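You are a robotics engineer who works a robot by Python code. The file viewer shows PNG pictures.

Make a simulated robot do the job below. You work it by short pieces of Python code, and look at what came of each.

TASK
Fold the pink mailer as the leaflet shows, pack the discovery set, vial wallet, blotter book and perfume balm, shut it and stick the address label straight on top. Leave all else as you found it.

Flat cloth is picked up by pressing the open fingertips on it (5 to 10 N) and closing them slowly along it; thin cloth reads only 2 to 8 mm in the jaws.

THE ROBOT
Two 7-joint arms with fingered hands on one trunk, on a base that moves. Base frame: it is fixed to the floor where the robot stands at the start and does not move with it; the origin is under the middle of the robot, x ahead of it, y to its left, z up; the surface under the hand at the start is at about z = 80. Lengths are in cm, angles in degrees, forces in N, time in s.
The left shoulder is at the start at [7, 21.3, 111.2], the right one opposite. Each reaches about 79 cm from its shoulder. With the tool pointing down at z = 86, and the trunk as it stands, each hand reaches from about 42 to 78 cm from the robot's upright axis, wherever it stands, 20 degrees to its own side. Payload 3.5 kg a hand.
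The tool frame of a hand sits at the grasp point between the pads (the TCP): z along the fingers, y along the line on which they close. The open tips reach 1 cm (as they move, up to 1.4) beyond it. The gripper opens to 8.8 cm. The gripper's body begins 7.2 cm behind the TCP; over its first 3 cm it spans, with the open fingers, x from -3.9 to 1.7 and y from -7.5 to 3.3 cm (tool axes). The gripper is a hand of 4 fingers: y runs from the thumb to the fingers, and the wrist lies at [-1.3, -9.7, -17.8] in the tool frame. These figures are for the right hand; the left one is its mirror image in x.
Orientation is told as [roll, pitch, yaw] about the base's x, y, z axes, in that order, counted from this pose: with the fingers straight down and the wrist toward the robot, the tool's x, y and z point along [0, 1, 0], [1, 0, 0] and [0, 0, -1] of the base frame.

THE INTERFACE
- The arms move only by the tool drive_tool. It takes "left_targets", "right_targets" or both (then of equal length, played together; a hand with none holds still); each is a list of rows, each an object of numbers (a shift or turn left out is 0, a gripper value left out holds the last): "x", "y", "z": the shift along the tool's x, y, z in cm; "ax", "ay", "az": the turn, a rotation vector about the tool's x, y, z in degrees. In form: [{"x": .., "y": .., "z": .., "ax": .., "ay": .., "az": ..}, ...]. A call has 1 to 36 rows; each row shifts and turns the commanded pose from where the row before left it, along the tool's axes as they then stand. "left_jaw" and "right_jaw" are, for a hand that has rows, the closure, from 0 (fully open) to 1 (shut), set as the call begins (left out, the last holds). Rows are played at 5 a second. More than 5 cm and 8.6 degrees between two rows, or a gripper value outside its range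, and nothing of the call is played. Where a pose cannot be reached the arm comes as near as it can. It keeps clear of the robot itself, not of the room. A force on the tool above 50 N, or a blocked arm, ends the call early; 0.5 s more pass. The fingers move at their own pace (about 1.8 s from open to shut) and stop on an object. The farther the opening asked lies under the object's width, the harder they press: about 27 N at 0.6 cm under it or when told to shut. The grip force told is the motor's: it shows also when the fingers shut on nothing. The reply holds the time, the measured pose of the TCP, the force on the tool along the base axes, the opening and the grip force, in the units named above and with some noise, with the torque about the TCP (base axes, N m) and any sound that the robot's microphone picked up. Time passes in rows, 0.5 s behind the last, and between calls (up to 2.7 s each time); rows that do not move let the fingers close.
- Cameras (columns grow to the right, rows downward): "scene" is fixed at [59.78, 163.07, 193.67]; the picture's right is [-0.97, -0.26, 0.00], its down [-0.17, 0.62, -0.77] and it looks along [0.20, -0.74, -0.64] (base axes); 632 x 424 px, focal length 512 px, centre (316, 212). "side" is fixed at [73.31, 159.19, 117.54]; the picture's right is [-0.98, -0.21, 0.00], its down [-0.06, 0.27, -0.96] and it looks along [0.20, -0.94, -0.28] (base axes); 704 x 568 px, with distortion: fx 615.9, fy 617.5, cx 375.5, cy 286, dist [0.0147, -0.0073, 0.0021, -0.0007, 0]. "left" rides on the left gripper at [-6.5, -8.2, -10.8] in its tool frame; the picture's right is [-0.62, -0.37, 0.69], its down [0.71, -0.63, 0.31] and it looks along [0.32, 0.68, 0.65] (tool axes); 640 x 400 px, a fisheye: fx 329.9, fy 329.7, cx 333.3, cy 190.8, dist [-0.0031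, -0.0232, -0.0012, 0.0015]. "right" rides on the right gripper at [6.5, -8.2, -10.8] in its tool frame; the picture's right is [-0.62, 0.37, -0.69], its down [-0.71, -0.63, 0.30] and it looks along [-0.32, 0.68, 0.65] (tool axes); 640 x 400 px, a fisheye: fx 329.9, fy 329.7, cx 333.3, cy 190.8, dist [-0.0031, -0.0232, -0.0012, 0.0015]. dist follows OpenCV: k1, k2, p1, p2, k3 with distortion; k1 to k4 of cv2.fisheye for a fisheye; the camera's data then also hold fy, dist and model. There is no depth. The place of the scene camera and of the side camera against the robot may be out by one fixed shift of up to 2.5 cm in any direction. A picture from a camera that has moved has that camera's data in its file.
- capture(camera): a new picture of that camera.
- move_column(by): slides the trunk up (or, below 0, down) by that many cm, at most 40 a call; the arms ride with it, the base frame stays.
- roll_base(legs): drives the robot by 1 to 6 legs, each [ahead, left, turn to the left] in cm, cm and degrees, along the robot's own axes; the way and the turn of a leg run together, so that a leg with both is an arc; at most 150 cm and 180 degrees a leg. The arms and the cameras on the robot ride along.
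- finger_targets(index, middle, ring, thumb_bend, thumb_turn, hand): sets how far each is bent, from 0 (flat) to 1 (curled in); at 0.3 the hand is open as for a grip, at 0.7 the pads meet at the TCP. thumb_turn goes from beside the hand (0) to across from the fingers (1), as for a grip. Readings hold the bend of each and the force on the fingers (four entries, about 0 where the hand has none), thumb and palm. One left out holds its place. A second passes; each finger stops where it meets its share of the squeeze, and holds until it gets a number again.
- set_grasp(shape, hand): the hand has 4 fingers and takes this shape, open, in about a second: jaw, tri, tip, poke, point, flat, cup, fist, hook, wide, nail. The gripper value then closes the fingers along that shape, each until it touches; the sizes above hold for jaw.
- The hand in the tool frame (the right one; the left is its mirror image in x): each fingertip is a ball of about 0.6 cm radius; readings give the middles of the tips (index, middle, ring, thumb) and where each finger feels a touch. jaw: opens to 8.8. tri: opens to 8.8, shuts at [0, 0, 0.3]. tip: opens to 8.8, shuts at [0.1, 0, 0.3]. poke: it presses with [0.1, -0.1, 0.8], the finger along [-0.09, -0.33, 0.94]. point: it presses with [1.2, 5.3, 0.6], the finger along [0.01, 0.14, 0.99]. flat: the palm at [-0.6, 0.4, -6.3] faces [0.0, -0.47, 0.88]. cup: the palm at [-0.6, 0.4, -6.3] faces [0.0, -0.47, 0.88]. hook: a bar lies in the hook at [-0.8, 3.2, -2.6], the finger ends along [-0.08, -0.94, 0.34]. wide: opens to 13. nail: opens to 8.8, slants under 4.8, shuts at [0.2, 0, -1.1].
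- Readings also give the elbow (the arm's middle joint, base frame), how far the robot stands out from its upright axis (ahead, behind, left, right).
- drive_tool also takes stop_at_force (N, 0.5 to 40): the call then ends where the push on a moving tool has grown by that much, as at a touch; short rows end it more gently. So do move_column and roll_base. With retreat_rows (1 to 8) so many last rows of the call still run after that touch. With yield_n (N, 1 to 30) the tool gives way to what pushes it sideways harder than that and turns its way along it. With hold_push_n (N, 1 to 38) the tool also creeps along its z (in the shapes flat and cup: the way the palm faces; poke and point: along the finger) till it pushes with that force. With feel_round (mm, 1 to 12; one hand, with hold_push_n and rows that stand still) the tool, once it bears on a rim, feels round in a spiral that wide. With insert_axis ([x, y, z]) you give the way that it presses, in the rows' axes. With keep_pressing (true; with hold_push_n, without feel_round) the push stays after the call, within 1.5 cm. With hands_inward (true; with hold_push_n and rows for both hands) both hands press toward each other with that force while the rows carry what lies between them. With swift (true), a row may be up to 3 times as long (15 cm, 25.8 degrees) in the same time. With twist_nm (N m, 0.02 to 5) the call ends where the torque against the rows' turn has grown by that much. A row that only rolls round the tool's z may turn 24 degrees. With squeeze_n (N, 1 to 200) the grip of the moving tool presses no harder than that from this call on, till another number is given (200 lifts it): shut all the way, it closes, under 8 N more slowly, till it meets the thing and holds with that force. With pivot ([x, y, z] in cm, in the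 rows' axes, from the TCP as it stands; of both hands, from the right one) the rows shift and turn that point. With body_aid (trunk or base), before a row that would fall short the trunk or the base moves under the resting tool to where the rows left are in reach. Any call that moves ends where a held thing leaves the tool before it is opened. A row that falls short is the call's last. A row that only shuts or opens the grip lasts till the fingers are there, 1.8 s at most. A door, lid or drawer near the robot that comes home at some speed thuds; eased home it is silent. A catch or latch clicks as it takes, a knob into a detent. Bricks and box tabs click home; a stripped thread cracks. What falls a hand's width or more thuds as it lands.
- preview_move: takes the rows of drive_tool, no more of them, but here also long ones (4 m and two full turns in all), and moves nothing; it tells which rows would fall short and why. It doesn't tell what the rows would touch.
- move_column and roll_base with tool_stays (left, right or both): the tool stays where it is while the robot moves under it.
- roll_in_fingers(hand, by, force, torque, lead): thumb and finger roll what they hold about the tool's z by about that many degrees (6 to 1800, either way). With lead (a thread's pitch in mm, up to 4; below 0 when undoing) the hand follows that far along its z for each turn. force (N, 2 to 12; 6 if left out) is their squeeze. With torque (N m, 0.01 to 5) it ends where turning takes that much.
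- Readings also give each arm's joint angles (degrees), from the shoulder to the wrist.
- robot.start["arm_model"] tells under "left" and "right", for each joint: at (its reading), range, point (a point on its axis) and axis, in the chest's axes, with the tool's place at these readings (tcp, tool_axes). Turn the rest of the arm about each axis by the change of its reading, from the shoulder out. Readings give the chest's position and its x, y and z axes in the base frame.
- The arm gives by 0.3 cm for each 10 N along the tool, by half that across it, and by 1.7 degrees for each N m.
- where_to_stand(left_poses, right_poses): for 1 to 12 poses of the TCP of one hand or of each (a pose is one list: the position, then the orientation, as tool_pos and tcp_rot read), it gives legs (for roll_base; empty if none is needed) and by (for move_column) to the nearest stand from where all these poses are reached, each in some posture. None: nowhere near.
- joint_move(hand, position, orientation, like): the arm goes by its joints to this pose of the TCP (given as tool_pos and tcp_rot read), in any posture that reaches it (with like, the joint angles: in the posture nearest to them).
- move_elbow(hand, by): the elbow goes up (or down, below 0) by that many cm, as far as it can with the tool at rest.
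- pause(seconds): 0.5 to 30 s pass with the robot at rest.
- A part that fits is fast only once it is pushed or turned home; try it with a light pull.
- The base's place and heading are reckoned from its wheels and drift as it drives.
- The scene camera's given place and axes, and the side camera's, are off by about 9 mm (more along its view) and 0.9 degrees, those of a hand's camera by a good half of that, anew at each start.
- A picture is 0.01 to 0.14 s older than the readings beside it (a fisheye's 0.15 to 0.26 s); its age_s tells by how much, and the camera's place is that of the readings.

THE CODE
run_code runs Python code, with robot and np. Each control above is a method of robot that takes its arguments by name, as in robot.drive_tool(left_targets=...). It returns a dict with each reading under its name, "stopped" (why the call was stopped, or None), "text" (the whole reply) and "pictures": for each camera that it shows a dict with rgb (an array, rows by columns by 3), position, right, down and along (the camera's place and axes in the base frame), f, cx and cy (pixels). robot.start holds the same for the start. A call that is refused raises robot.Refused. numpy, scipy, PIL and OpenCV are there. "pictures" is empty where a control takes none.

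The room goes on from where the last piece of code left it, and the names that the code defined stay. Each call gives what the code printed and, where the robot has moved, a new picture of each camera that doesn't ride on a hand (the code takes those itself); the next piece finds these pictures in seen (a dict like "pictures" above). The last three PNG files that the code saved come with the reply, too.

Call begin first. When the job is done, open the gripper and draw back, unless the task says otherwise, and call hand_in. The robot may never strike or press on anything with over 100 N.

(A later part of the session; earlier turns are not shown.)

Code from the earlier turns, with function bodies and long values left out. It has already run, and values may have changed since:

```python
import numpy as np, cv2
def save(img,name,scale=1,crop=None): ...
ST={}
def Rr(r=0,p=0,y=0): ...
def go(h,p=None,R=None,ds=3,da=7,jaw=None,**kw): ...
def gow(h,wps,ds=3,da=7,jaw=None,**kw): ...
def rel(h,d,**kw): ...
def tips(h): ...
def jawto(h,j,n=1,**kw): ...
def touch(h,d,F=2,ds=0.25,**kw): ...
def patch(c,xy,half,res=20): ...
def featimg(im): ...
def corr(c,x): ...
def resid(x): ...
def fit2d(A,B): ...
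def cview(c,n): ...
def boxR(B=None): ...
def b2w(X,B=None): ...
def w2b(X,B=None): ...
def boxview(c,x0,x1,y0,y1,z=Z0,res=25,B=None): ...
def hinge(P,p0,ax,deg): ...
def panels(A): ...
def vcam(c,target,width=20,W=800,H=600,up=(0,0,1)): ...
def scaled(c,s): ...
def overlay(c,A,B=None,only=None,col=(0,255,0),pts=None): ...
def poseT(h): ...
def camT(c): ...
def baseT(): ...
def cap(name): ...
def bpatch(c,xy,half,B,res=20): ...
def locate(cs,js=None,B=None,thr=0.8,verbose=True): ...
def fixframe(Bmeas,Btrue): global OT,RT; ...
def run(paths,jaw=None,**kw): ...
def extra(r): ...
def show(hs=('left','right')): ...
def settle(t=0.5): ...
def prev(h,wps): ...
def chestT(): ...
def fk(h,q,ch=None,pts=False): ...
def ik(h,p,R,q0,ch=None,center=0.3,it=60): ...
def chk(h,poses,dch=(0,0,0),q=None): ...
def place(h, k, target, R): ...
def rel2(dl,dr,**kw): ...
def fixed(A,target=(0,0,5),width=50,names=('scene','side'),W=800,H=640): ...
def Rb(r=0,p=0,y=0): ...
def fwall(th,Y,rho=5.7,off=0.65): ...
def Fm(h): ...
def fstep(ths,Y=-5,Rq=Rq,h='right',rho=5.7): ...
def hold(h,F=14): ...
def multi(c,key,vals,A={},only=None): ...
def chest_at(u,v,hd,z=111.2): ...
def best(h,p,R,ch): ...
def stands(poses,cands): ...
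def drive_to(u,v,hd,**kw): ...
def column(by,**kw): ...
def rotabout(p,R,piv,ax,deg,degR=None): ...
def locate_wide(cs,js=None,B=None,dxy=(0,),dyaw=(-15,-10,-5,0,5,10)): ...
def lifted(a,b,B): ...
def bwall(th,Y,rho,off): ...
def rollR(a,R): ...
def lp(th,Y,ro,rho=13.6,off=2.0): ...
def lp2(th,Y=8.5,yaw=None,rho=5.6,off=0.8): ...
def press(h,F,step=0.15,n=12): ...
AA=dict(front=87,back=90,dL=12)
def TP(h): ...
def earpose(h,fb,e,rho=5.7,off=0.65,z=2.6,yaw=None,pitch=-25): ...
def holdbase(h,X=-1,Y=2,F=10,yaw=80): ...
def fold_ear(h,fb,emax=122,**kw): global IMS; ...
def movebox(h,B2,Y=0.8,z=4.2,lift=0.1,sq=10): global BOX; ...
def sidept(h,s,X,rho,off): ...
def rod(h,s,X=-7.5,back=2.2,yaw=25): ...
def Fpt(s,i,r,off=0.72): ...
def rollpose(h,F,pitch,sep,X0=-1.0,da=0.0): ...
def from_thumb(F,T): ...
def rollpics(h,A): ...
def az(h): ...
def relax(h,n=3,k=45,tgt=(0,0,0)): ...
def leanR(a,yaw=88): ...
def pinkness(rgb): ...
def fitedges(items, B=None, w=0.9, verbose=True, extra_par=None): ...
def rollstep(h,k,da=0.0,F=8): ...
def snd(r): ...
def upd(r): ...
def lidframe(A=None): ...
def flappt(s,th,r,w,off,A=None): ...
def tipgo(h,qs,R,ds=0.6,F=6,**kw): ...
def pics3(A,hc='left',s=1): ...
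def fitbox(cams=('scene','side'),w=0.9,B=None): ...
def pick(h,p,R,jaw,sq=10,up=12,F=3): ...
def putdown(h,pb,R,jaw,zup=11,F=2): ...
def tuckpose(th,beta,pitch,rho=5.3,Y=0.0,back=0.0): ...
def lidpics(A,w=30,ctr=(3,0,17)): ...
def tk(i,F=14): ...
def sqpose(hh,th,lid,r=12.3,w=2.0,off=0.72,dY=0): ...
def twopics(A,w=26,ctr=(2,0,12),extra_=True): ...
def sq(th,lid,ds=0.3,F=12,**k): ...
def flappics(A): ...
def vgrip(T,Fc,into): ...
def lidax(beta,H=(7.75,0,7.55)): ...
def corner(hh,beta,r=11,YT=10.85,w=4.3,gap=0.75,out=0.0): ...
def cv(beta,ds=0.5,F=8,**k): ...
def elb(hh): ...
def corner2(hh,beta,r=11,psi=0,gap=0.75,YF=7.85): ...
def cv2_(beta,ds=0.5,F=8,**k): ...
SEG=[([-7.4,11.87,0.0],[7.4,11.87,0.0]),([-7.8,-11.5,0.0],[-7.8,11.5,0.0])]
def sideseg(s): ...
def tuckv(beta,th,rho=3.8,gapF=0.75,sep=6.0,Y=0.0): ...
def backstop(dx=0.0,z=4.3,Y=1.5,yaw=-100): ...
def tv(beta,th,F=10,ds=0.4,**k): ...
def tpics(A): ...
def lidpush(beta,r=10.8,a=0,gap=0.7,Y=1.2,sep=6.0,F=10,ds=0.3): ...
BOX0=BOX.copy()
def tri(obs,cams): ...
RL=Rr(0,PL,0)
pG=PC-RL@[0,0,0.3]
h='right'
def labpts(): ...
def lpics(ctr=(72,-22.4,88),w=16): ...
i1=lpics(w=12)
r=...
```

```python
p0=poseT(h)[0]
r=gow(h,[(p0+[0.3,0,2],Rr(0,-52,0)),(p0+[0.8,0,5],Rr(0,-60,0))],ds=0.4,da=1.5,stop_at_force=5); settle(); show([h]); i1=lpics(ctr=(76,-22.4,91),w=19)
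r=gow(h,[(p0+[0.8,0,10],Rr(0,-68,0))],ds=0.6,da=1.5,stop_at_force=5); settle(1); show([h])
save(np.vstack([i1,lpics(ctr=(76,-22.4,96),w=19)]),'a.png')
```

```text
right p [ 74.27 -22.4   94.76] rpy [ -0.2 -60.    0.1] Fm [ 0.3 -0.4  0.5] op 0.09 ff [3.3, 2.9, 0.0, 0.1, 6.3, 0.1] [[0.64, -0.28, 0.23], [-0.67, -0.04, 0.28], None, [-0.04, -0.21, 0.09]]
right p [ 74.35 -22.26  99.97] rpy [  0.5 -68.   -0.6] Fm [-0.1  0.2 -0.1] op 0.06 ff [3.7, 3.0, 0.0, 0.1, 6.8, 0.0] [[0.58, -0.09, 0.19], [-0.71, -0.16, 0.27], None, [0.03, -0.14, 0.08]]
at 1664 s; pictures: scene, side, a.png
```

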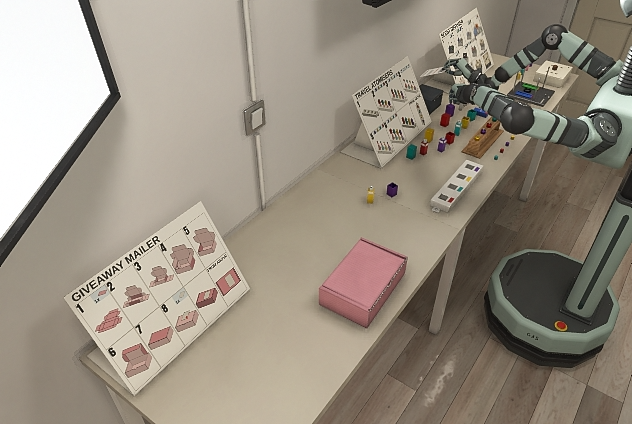

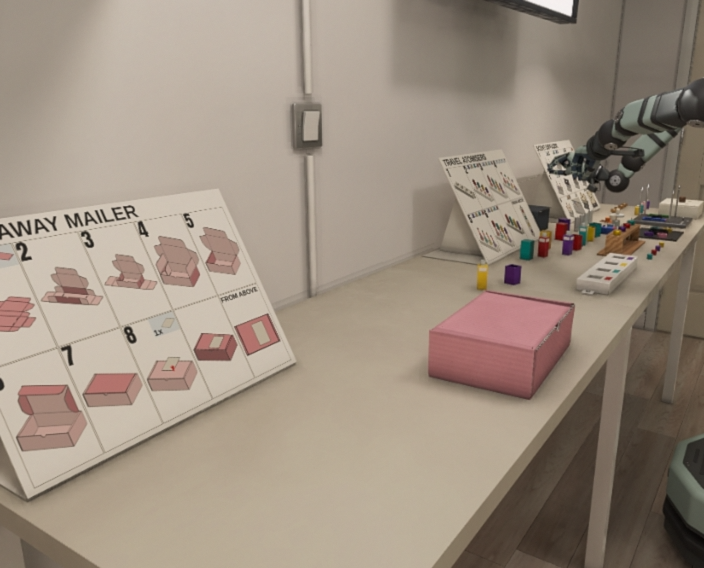

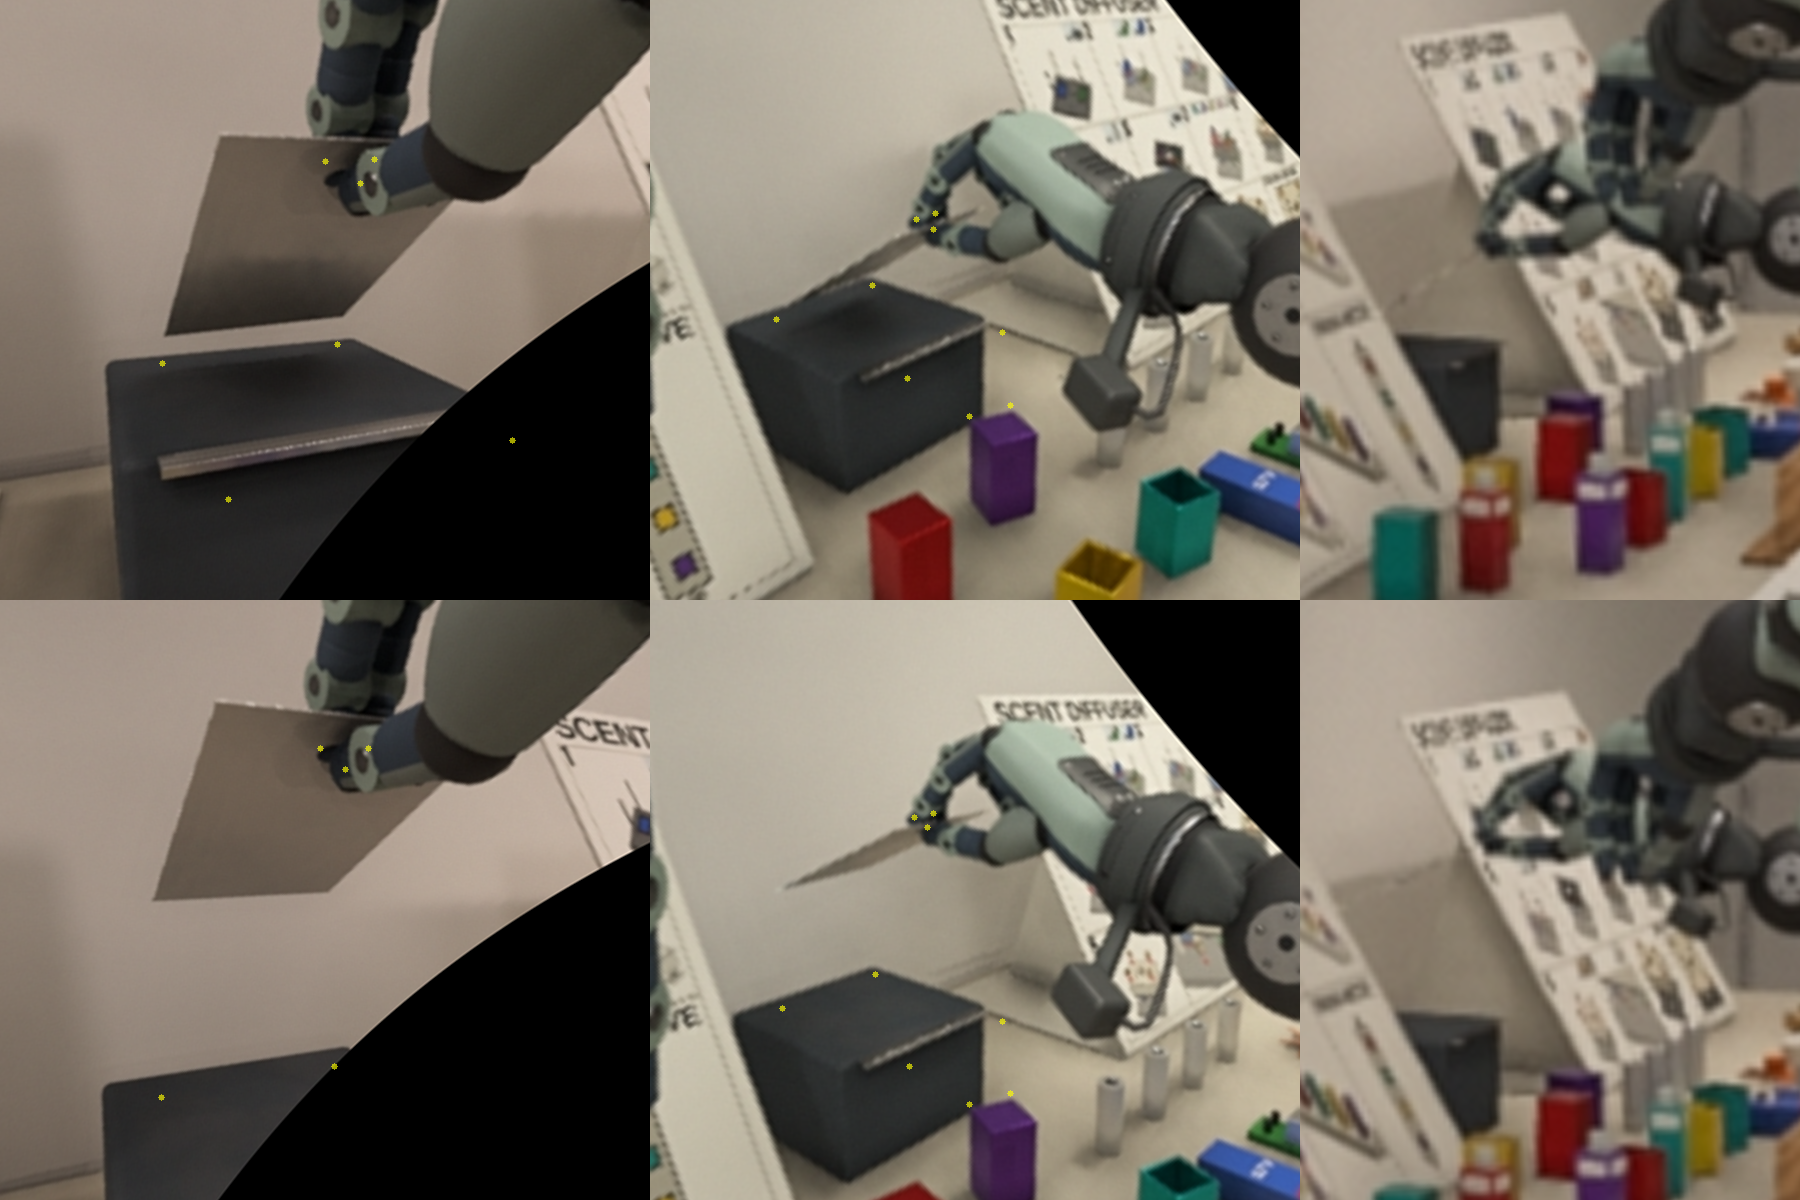

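```python
gow(h,[(np.array([72,-22.4,104.]),Rr(0,-68,0)),(np.array([62,-22.4,106.]),Rr(0,-66,0))],ds=1.5); 
gow('left',[(np.array([48,12,108.]),Rr(0,-20,-30))]); settle(); show()
BOX=BOX0.copy()
def pinpose(X,Y,z,pitch=-20,yaw=-65):
    R=Rb(0,pitch,yaw); return place('left',TP('left'),b2w([X,Y,z]),R),R
ps=[('right',b2w([-4,-2,10.6]),Rb(0,-80,0)),('right',b2w([-4,-2,9]),Rb(0,-55,0)),('right',b2w([-4,-2,18]),Rb(0,-70,0)),('right',b2w([-9,-2,10]),Rb(0,-55,0)),('left',)+pinpose(4.6,-2,8.3),('left',)+pinpose(4.6,-2,8.3,-35,-60)]
stands(ps,[(u,v,hd,z) for u in (-12,-17) for v in (88,96,104) for hd in (-5,-20) for z in (108,100)])
```

```text
left p [ 47.82  12.09 108.14] rpy [  0.3 -20.3 -30.3] Fm [ 0.1 -0.5 -0.2] op 0.0 ff [0.1, 0.0, 0.0, 0.1, 0.0, 0.0] 
right p [ 61.88 -22.53 106.05] rpy [  0.1 -66.   -0.1] Fm [ 0.2 -0.3  0. ] op 0.06 ff [3.6, 3.0, 0.1, 0.1, 6.8, 0.1] [[0.54, -0.03, 0.23], [-0.72, -0.06, 0.28], None, [0.03, -0.25, 0.17]]
(-12, 88, -5, 108)  r: 7 r:21 r:11 r:11 l:58 l:56
(-12, 88, -5, 100)  r: 2 r:23 r:17 r:12 l:59 l:51
(-12, 88, -20, 108)  r:14 r:18 r:11 r:17 l:46 l:43
(-12, 88, -20, 100)  r:11 r:24 r:17 r:24 l:44 l:37
(-12, 96, -5, 108)  r:12 r:13 r: 9 r:13 l:46 l:51
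(-12, 96, -5, 100)  r: 8 r:19 r:15 r: 6 l:47 l:54
(-12, 96, -20, 108)  r:15 r:26 r:18 r:16 l:49 l:46
(-12, 96, -20, 100)  r:16 r:32 r:22 r:18 l:48 l:40
(-12, 104, -5, 108)  r:12 r:20 r:14 r:14 l:32 l:38
(-12, 104, -5, 100)  r:13 r:17 r:15 r: 5 l:33 l:40
(-12, 104, -20, 108)  r:16 r:35 r:25 r:26 l:57 l:53
(-12, 104, -20, 100)  r:19 r:31 r:29 r:19 l:56 l:47
(-17, 88, -5, 108)  r:12 r:26 r:20 r:21 l:50 l:56
(-17, 88, -5, 100)  r:11 r:33 r:27 r:22 l:50 l:59
(-17, 88, -20, 108)  r:16 r:26 r:21 r:18 l:60 l:56
(-17, 88, -20, 100)  r:17 r:29 r:26 r:26 l:59 l:50
(-17, 96, -5, 108)  r:13 r:23 r:15 r:13 l:38 l:45
(-17, 96, -5, 100)  r:14 r:30 r:22 r:18 l:39 l:47
(-17, 96, -20, 108)  r:17 r:38 r:25 r:26 l:65 l:60
(-17, 96, -20, 100)  r:19 r:43 r:33 r:31 l:62 l:54
(-17, 104, -5, 108)  r:13 r:31 r:20 r:21 l:23 l:31
(-17, 104, -5, 100)  r:15 r:29 r:27 r:17 l:24 l:34
(-17, 104, -20, 108)  r:19 r:43 r:31 r:36 l:52 l:58
(-17, 104, -20, 100)  r:22 r:42 r:41 r:30 l:53 l:60
at 1670 s; pictures: scene, side
```

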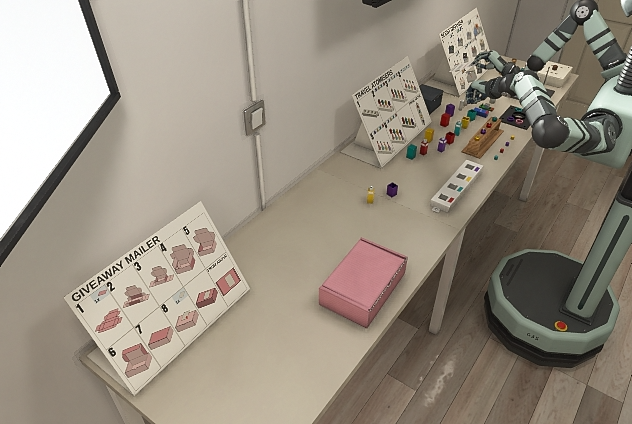

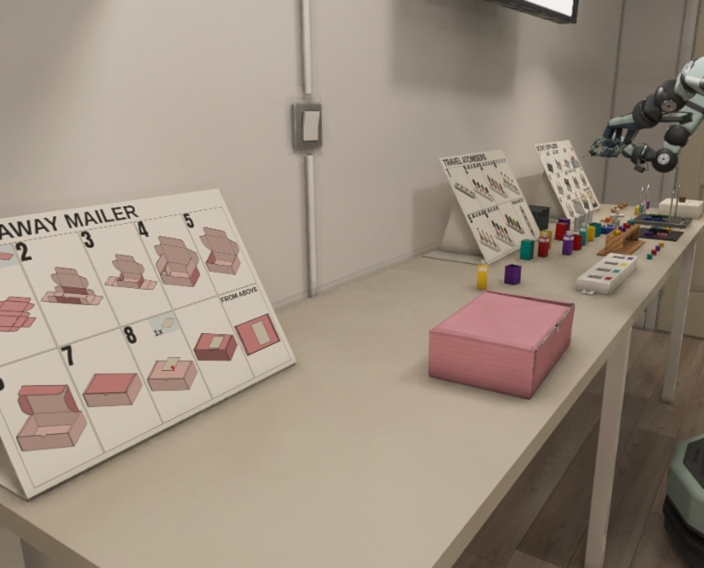

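```python
import inspect
show(['left','right'])
print(baseT())
```

```text
left p [ 47.82  12.09 108.14] rpy [  0.3 -20.3 -30.3] Fm [ 0.1 -0.5 -0.2] op 0.0 ff [0.1, 0.0, 0.0, 0.1, 0.0, 0.0] 
right p [ 61.88 -22.53 106.05] rpy [  0.1 -66.   -0.1] Fm [ 0.2 -0.3  0. ] op 0.06 ff [3.6, 3.0, 0.1, 0.1, 6.8, 0.1] [[0.54, -0.03, 0.23], [-0.72, -0.06, 0.28], None, [0.03, -0.25, 0.17]]
[ 1.31 -6.17  0.54]
at 1670 s; pictures: none, as the robot has not moved
```

```python
cl=cap('left'); cr=cap('right'); cs=cap('scene'); cd=cap('side')
save(np.vstack([cl['rgb'],cr['rgb']]),'a.png',1.3)
save(cs['rgb'],'b.png',1.6)
print({k:v for k,v in ST.items() if 'stands' in k or 'elbow' in k or 'chest' in k})
```

```text
{'left_elbow': [30.7, 32.17, 121.72], 'right_elbow': [18.9, -40.69, 130.69], 'stands out': [61.8, 26.5, 54.1, 31.4], 'chest position': [0.64, -7.1, 110.3], 'chest axes': [[0.9468, -0.3219, -0.0027], [0.3219, 0.9468, -0.0008], [0.0028, -0.0001, 1.0]]}
at 1670 s; pictures: a.png, b.png
```

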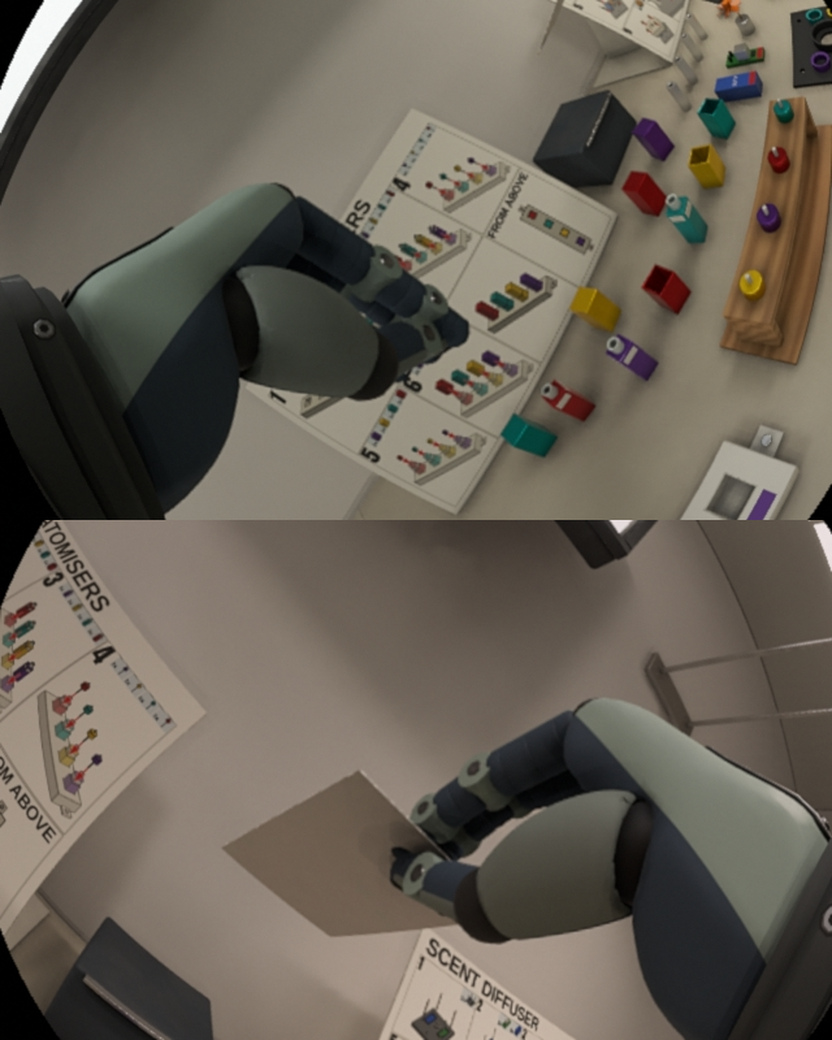

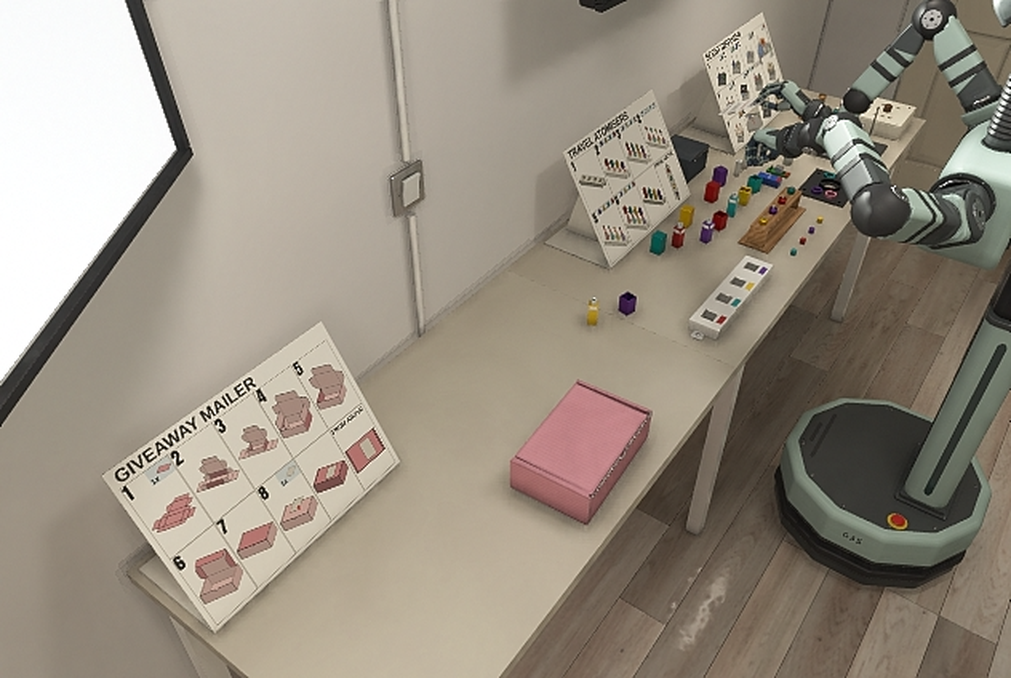

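```python
drive_to(-16,-6,0.5)
show(['left','right'])
drive_to(-17,101,0.5)
show(['left','right'])
cl=cap('left'); cr=cap('right'); cs=cap('scene')
save(np.vstack([cl['rgb'],cr['rgb']]),'a.png',1.3)
```

```text
base [-16.59  -5.98   1.14]
left p [ 30.33  12.11 108.18] rpy [  0.4 -20.2 -30.2] F [-0.1 -0.6  0.9] op 0.0 ff [0.1, 0.0, 0.1, 0.0, 0.0, 0.0] 
right p [ 44.56 -22.16 106.12] rpy [  0.1 -66.1  -0.1] F [-0.2  0.5  0.1] op 0.0 ff [3.6, 3.5, 0.0, 0.0, 7.0, 0.0] [[0.7, -0.26, 0.24], [-0.8, -0.08, 0.24], None, [0.07, -0.26, 0.18]]
base [-16.73 101.22   1.34]
left p [ 29.97 119.41 108.31] rpy [  0.4 -20.1 -29.9] F [0.2 0.4 0. ] op 0.0 ff [0.0, 0.0, 0.1, 0.0, 0.0, 0.0] 
right p [ 44.21  85.01 106.05] rpy [  0.1 -66.    0.3] F [-0.1 -0.5 -0.1] op 0.0 ff [3.9, 3.2, 0.0, 0.1, 7.0, 0.1] [[0.66, -0.15, 0.26], [-0.8, -0.2, 0.19], None, [0.01, -0.25, 0.19]]
at 1677 s; pictures: scene, side, a.png
```

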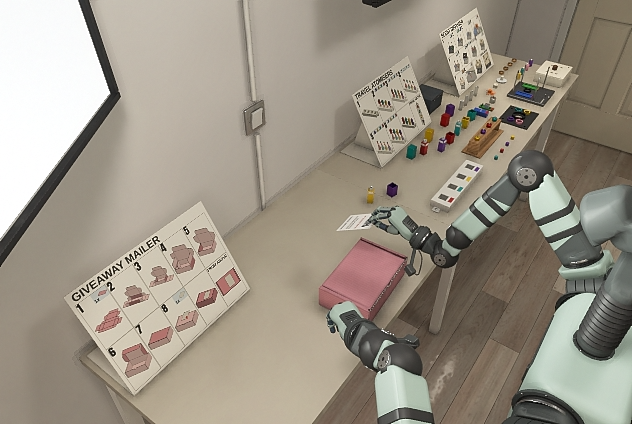

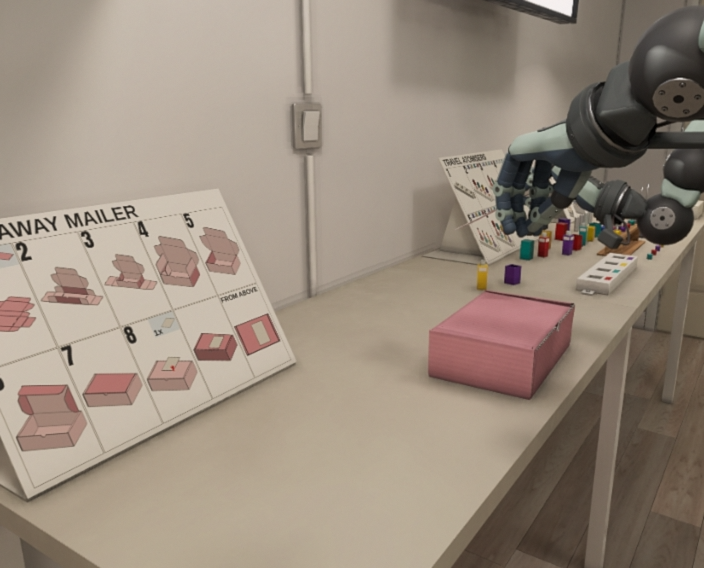

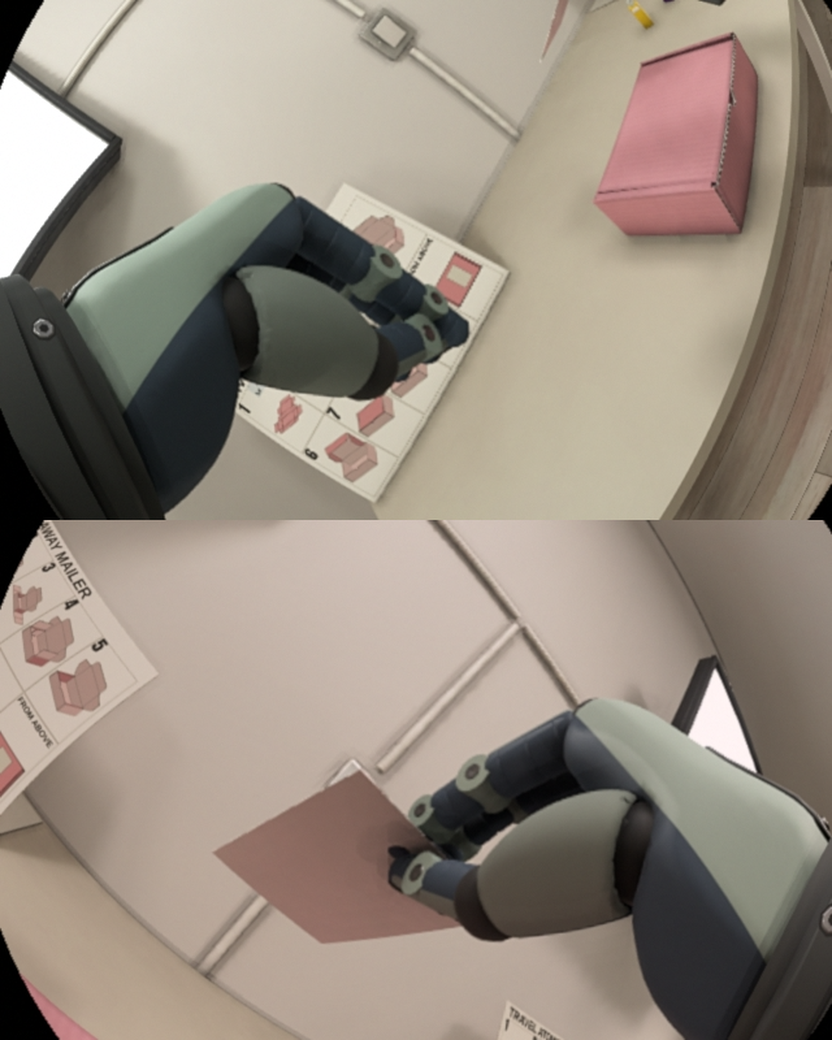

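```python
r=upd(robot.roll_base(legs=[[0,0,-21]])); extra(r); print(baseT())
show(['left','right'])
print(ST['chest position'])
settle()
cl=cap('left'); cr=cap('right'); cs=cap('scene'); cd=cap('side')
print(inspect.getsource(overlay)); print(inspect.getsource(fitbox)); print(SEG)
print(fitbox([cs,cd]))
save(np.vstack([overlay(cl,AA,BOX),cr['rgb']]) if overlay(cl,AA,BOX).shape==cr['rgb'].shape else overlay(cl,AA,BOX),'a.png',1.3)
```

```text
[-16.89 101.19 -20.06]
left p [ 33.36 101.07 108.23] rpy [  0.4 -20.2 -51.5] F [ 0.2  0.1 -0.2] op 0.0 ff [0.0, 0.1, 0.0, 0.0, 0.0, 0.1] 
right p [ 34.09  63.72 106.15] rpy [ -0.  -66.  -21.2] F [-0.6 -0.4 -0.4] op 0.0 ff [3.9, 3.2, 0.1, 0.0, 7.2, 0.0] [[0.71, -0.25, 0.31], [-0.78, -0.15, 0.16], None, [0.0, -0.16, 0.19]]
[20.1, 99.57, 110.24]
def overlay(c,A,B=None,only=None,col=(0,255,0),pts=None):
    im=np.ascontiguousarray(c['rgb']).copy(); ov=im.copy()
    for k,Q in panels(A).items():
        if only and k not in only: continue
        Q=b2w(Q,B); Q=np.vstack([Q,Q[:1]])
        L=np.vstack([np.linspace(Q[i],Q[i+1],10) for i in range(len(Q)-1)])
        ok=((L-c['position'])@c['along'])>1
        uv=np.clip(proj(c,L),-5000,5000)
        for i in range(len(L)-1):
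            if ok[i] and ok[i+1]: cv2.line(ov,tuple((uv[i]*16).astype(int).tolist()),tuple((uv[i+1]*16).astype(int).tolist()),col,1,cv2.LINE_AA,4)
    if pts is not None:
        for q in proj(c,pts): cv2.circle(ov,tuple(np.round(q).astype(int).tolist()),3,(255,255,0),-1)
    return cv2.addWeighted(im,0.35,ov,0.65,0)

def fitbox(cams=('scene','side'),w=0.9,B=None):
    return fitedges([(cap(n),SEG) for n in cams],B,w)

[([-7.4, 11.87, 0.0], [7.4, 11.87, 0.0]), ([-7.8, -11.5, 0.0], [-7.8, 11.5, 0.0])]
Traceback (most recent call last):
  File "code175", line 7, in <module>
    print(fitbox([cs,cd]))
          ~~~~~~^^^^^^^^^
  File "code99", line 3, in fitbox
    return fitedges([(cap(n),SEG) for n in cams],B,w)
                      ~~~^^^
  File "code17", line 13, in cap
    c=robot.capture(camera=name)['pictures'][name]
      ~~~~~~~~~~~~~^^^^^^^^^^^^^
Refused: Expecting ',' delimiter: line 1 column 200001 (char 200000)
at 1680 s; pictures: scene, side
```

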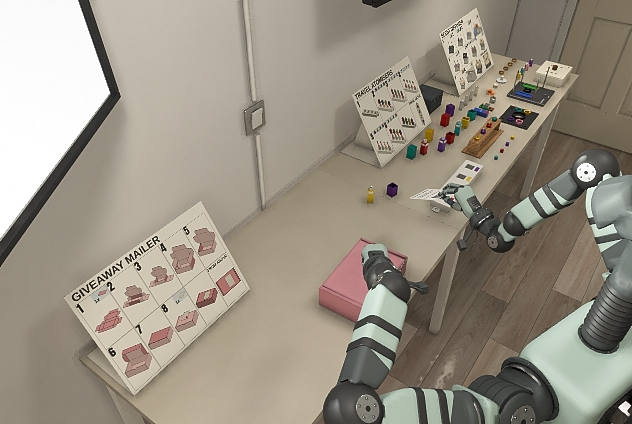

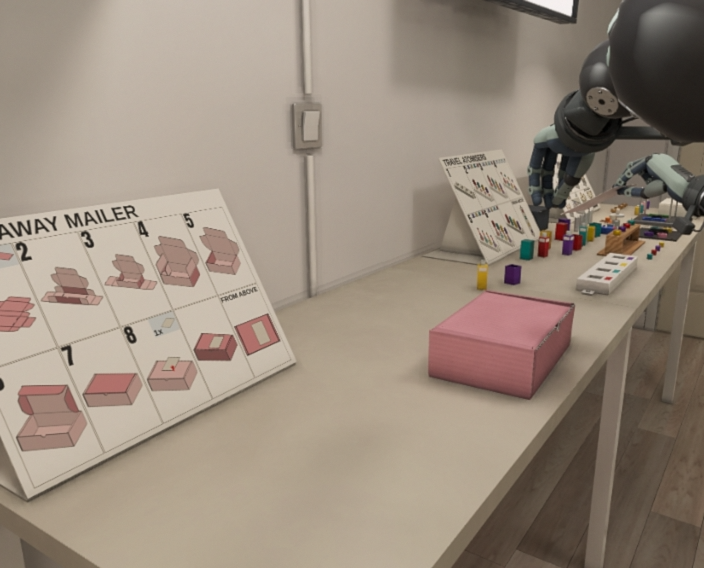

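```python
cl=cap('left'); cr=cap('right')
print(cl['position'],cl['along'])
save(overlay(cl,AA,BOX),'a.png',1.6)
print(fitbox(('side',)))
```

```text
[ 20.93 105.53 115.26] [ 0.79 -0.48 -0.38]
fit [46.13 84.96  3.29] n 53 med 0.013
[46.13 84.96  3.29]
at 1680 s; pictures: a.png
```

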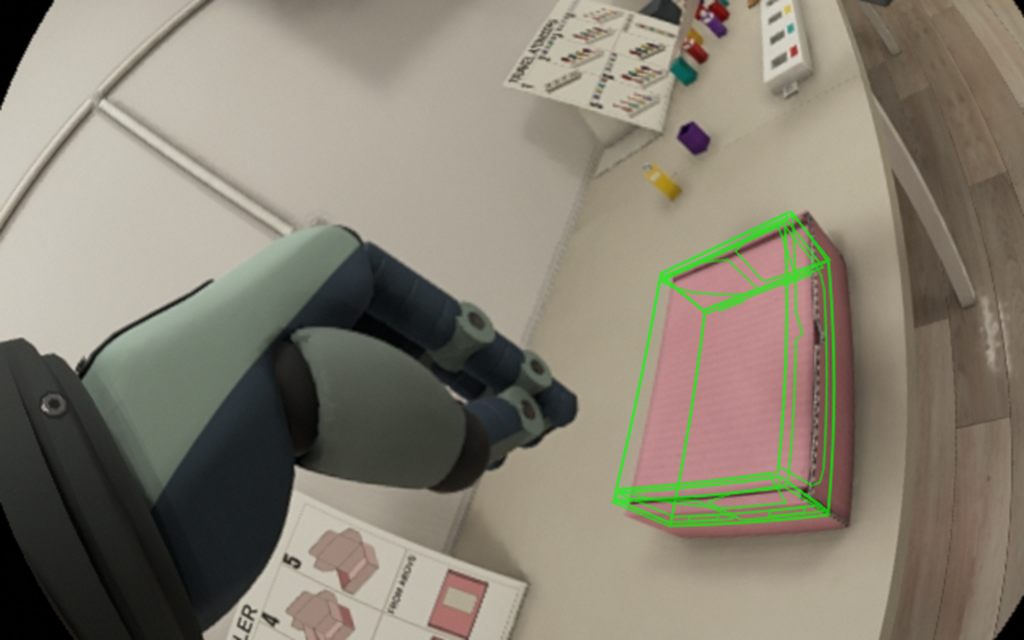

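```python
S2=SEG+[([7.8,-11.0,7.4],[7.8,11.0,7.4])]
B1=fitedges([(cl,S2)],BOX+[-1.5,0.7,0],w=1.5)
B1=fitedges([(cl,S2)],B1)
c1=cl
go('left',[38,108,102],Rr(0,-10,-50)); settle(); c2=cap('left')
B2=fitedges([(c2,S2)],B1)
B3=fitedges([(c1,S2),(c2,S2)],B1)
save(np.vstack([overlay(c1,AA,B3),overlay(c2,AA,B3)]),'a.png',1.5)
```

```text
fit [44.38 86.06  3.52] n 84 med 0.031
fit [44.38 86.06  3.5 ] n 84 med 0.031
fit [44.44 85.98  3.48] n 84 med 0.033
fit [44.4  86.02  3.52] n 168 med 0.051
at 1682 s; pictures: scene, side, a.png
```

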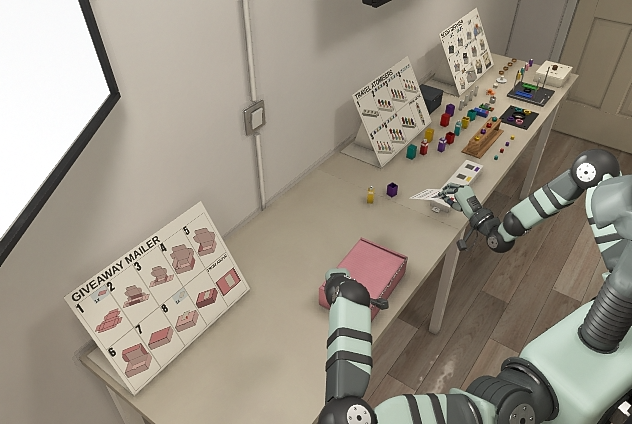

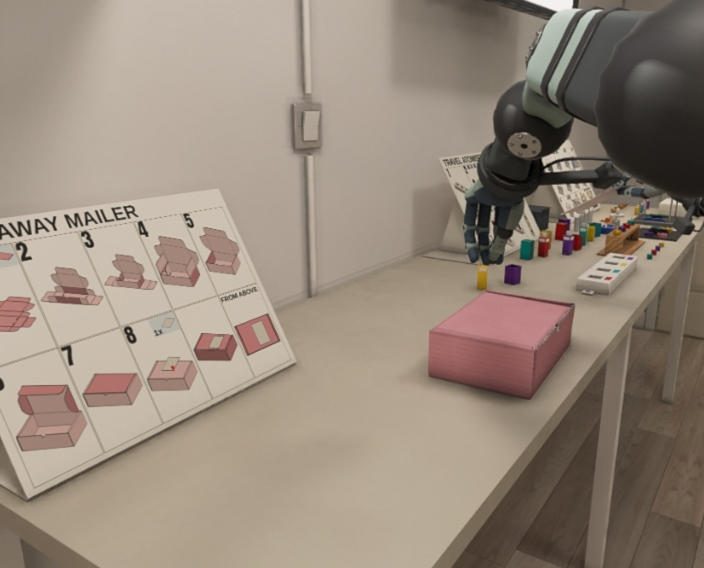

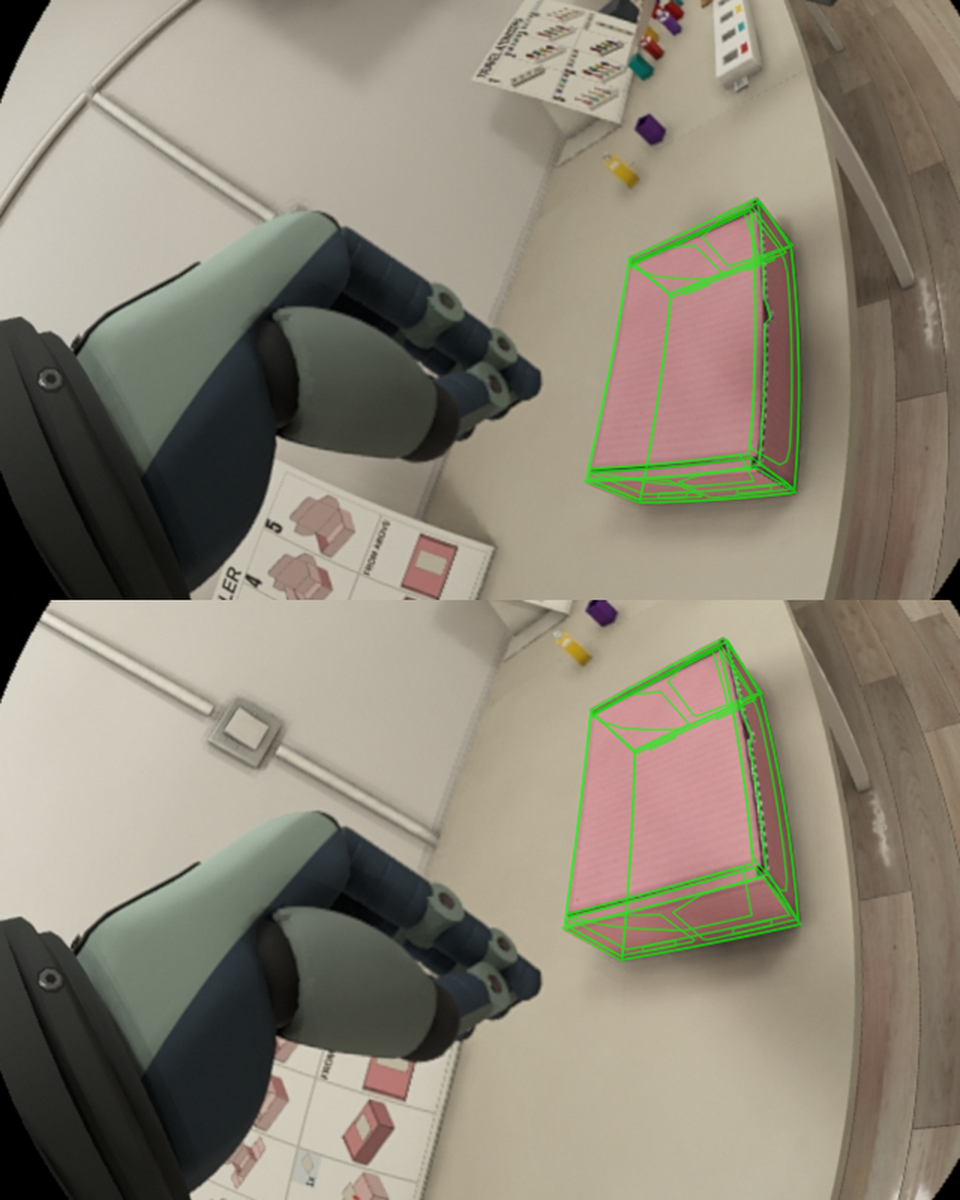

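```python
fixframe(B3,BOX); print(baseT()); show(['left','right'])
Rh=Rb(0,-72,0)
wps=[(b2w([-8,-10,24]),Rh),(b2w([-5.5,-2,17]),Rh)]
print(prev('right',wps))
chk('right',wps+[(b2w([-4.2,-2,10.6]),Rb(0,-80,0)),(b2w([-4.2,-2,9]),Rb(0,-55,0))])
chk('left',[pinpose(4.6,-2,8.2),pinpose(4.6,-2,12),pinpose(2,-2,8.2),pinpose(4.6,-2,8.2,-20,-50)])
```

```text
frame fixed by [ 1.68 -0.87 -0.11]
[-15.19 100.43 -20.17]
left p [ 39.93 106.97 102.06] rpy [  0.   -9.9 -50. ] Fm [-0.1 -0.2 -0.1] op 0.0 ff [0.0, 0.0, 0.1, 0.1, 0.0, 0.1] 
right p [ 35.73  62.82 106.13] rpy [  0.  -66.  -21.4] Fm [0.2 0.1 0.3] op 0.0 ff [3.9, 3.1, 0.0, 0.0, 7.1, 0.0] [[0.66, -0.26, 0.29], [-0.8, -0.06, 0.18], None, [0.01, -0.24, 0.23]]
PREV every row is in reach
True
r [ 38.7  74.7 104. ] [ -0. -72.   3.] q [130. -17.  10. 114.  37.  96.  41.] err 0.0 marg 6 elb [  9.  78. 126.] wr [ 19.  72. 100.]
r [40.7 82.8 97. ] [ -0. -72.   3.] q [114. -14.  27. 102.  49.  98.  30.] err 0.0 marg 9 elb [ 12.  76. 119.] wr [21. 80. 93.]
r [42.  82.9 90.6] [  0. -80.   3.] q [ 96. -18.  19.  83.  44. 106.  29.] err 0.0 marg 5 elb [ 14.  78. 110.] wr [23. 81. 84.]
r [42.  82.9 89. ] [  0. -55.   3.] q [115. -21.  11. 100.  -0.  79.  -1.] err 0.0 marg 2 elb [ 12.  79. 119.] wr [22. 80. 91.]
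l [49.5 88.3 86.4] [ -0. -20. -62.] q [101.  35.  53.  82.   5.  -2. -76.] err 0.0 marg 58 elb [ 28. 123. 113.] wr [ 43. 102. 100.]
l [49.5 88.3 90.2] [ -0. -20. -62.] q [106.  36.  54.  84.   8.  -4. -74.] err 0.0 marg 59 elb [ 27. 124. 116.] wr [ 43. 102. 104.]
l [46.9 88.1 86.4] [ -0. -20. -62.] q [103.  37.  53.  89.   5.   3. -76.] err 0.0 marg 55 elb [ 28. 124. 114.] wr [ 41. 102. 100.]
l [48.3 87.8 86.4] [ -0. -20. -47.] q [103.  35.  55.  92.  12.  19. -65.] err 0.0 marg 52 elb [ 28. 123. 114.] wr [ 39. 100. 100.]
at 1682 s; pictures: scene, side
```

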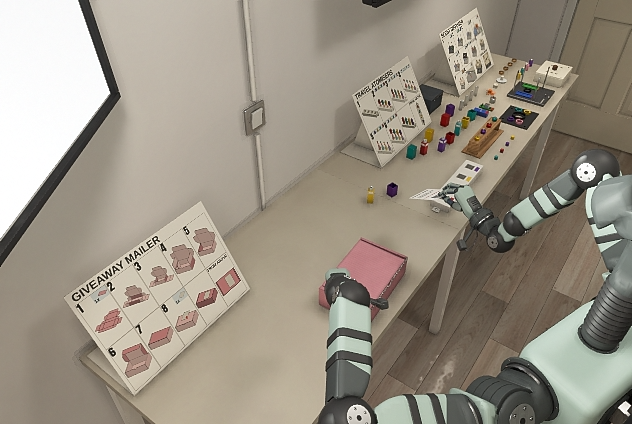

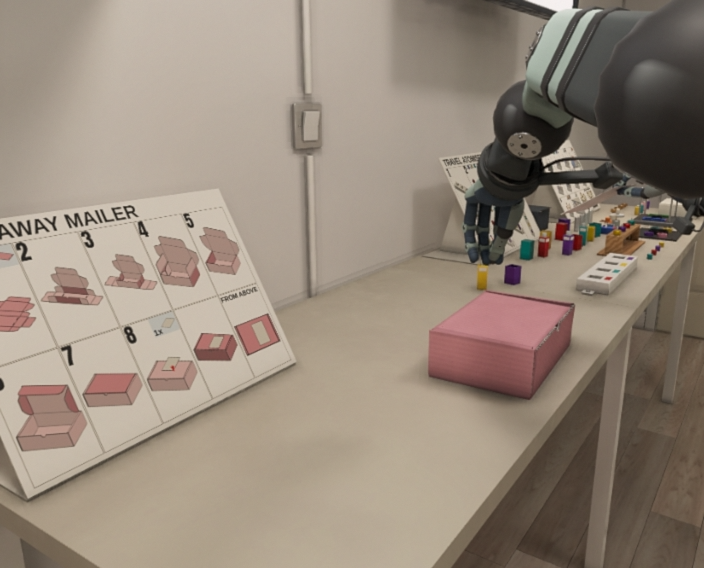

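```python
print([ (j['range']) for j in robot.start['arm_model']['right']['joints']] if 'joints' in robot.start['arm_model']['right'] else robot.start['arm_model']['right'].keys())
PS=[(b2w([-5.5,-2,17]),Rh),(b2w([-4.2,-2,10.6]),Rb(0,-80,0)),(b2w([-4.2,-2,9]),Rb(0,-55,0)),(b2w([-12,-2,10]),Rb(0,-55,0))]
for d in [(0,0,-8),(-3,0,-8),(-3,4,-8),(-3,4,-3)]:
    print(d); chk('right',PS,d); chk('left',[pinpose(4.6,-2,8.2)],d)
```

```text
dict_keys(['at', 'range', 'point', 'axis', 'slides', 'tcp', 'tool_axes'])
(0, 0, -8)
r [40.7 82.8 97. ] [ -0. -72.   3.] q [134. -16.  21. 111.  14.  89.   9.] err 0.0 marg 7 elb [  8.  79. 120.] wr [21. 80. 93.]
r [42.  82.9 90.6] [  0. -80.   3.] q [113. -16.  23.  97.  35. 102.  21.] err 0.0 marg 7 elb [ 13.  77. 111.] wr [23. 81. 84.]
r [42.  82.9 89. ] [  0. -55.   3.] q [127. -11.  17. 107. -15.  72. -21.] err 0.0 marg 12 elb [ 10.  76. 117.] wr [22. 80. 91.]
r [34.2 82.4 90. ] [  0. -55.   3.] q [137. -15.  20. 126.   4.  84.   1.] err 0.0 marg 8 elb [  7.  79. 121.] wr [14. 80. 92.]
l [49.5 88.3 86.4] [ -0. -20. -62.] q [111.  37.  56.  85.  13.  -6. -72.] err 0.0 marg 59 elb [ 27. 124. 110.] wr [ 43. 102. 100.]
(-3, 0, -8)
r [40.7 82.8 97. ] [ -0. -72.   3.] q [132. -18.  15. 104.  -6.  84.  -6.] err 0.0 marg 5 elb [  6.  79. 119.] wr [21. 80. 93.]
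r [42.  82.9 90.6] [  0. -80.   3.] q [113. -22.  11.  90.   6.  96.   4.] err 0.0 marg 1 elb [ 10.  79. 110.] wr [23. 81. 84.]
r [42.  82.9 89. ] [  0. -55.   3.] q [122.  -6.  21.  99. -18.  66. -31.] err 0.0 marg 17 elb [  7.  73. 115.] wr [22. 80. 91.]
r [34.2 82.4 90. ] [  0. -55.   3.] q [131. -13.  10. 118. -41.  78. -40.] err 0.0 marg 10 elb [  6.  76. 119.] wr [14. 80. 92.]
l [49.5 88.3 86.4] [ -0. -20. -62.] q [109.  34.  56.  76.  12. -12. -73.] err 0.0 marg 57 elb [ 24. 123. 109.] wr [ 43. 102. 100.]
(-3, 4, -8)
r [40.7 82.8 97. ] [ -0. -72.   3.] q [132. -21.   4. 104.  -8.  84.   4.] err 0.0 marg 2 elb [  6.  84. 118.] wr [21. 80. 93.]
r [42.  82.9 90.6] [  0. -80.   3.] q [113. -21.   5.  91.   7.  96.  11.] err 0.0 marg 2 elb [ 10.  83. 110.] wr [23. 81. 84.]
r [42.  82.9 89. ] [  0. -55.   3.] q [122.  -6.  12.  99. -29.  64. -33.] err 0.0 marg 17 elb [  7.  76. 116.] wr [22. 80. 91.]
r [34.2 82.4 90. ] [  0. -55.   3.] q [124. -10.  -2. 115. -75.  73. -67.] err 0.0 marg 9 elb [  7.  77. 116.] wr [14. 80. 92.]
l [49.5 88.3 86.4] [ -0. -20. -62.] q [107.  27.  57.  70.  12. -11. -70.] err 0.0 marg 50 elb [ 25. 123. 109.] wr [ 43. 102. 100.]
(-3, 4, -3)
r [40.7 82.8 97. ] [ -0. -72.   3.] q [123. -22.   5. 100.   4.  89.  11.] err 0.0 marg 1 elb [  8.  84. 120.] wr [21. 80. 93.]
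r [42.  82.9 90.6] [  0. -80.   3.] q [103. -21.   4.  83.  15.  98.  16.] err 0.0 marg 2 elb [ 11.  82. 111.] wr [23. 81. 84.]
r [42.  82.9 89. ] [  0. -55.   3.] q [115. -11.   6.  94. -32.  68. -31.] err 0.0 marg 12 elb [  9.  78. 117.] wr [22. 80. 91.]
r [34.2 82.4 90. ] [  0. -55.   3.] q [124. -22.  -6. 115. -28.  86.  -7.] err 4.8 marg 1 elb [  8.  84. 120.] wr [14. 78. 93.]
l [49.5 88.3 86.4] [ -0. -20. -62.] q [101.  27.  56.  69.   8.  -9. -72.] err 0.0 marg 50 elb [ 25. 123. 111.] wr [ 43. 102. 100.]
at 1682 s; pictures: none, as the robot has not moved
```

```python
column(-6,tool_stays='both')
show(['left','right'])
print(prev('right',wps))
gow('right',wps,ds=1.5,da=4); settle(); show(['right']); print(ST['right_joint angles'],ST['right_elbow'])
cl=cap('left'); cr=cap('right')
save(np.vstack([cl['rgb'],cr['rgb']]),'a.png',1.6)
```

```text
left p [ 39.89 106.97 102.1 ] rpy [ -0.   -9.8 -50. ] F [ 0.6  0.7 -0.2] op 0.0 ff [0.0, 0.0, 0.0, 0.0, 0.0, 0.0] 
right p [ 35.7   62.84 106.2 ] rpy [  0.1 -66.  -21.4] F [-0.3 -0.4  0.1] op 0.0 ff [3.8, 3.2, 0.1, 0.0, 7.1, 0.0] [[0.72, -0.19, 0.21], [-0.77, -0.18, 0.17], None, [-0.03, -0.13, 0.24]]
PREV every row is in reach
True
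right p [40.84 82.94 96.76] rpy [ -0.4 -72.1   3.7] Fm [ 0.2 -0.5 -0.2] op 0.0 ff [4.2, 3.4, 0.1, 0.1, 7.6, 0.0] [[0.63, -0.35, 0.15], [-0.81, -0.19, 0.21], None, [-0.04, -0.24, 0.21]]
[78.5, 24.3, 68.0, 105.6, -69.2, 40.7, -135.4] [26.1, 53.98, 97.36]
at 1691 s; pictures: scene, side, a.png
```

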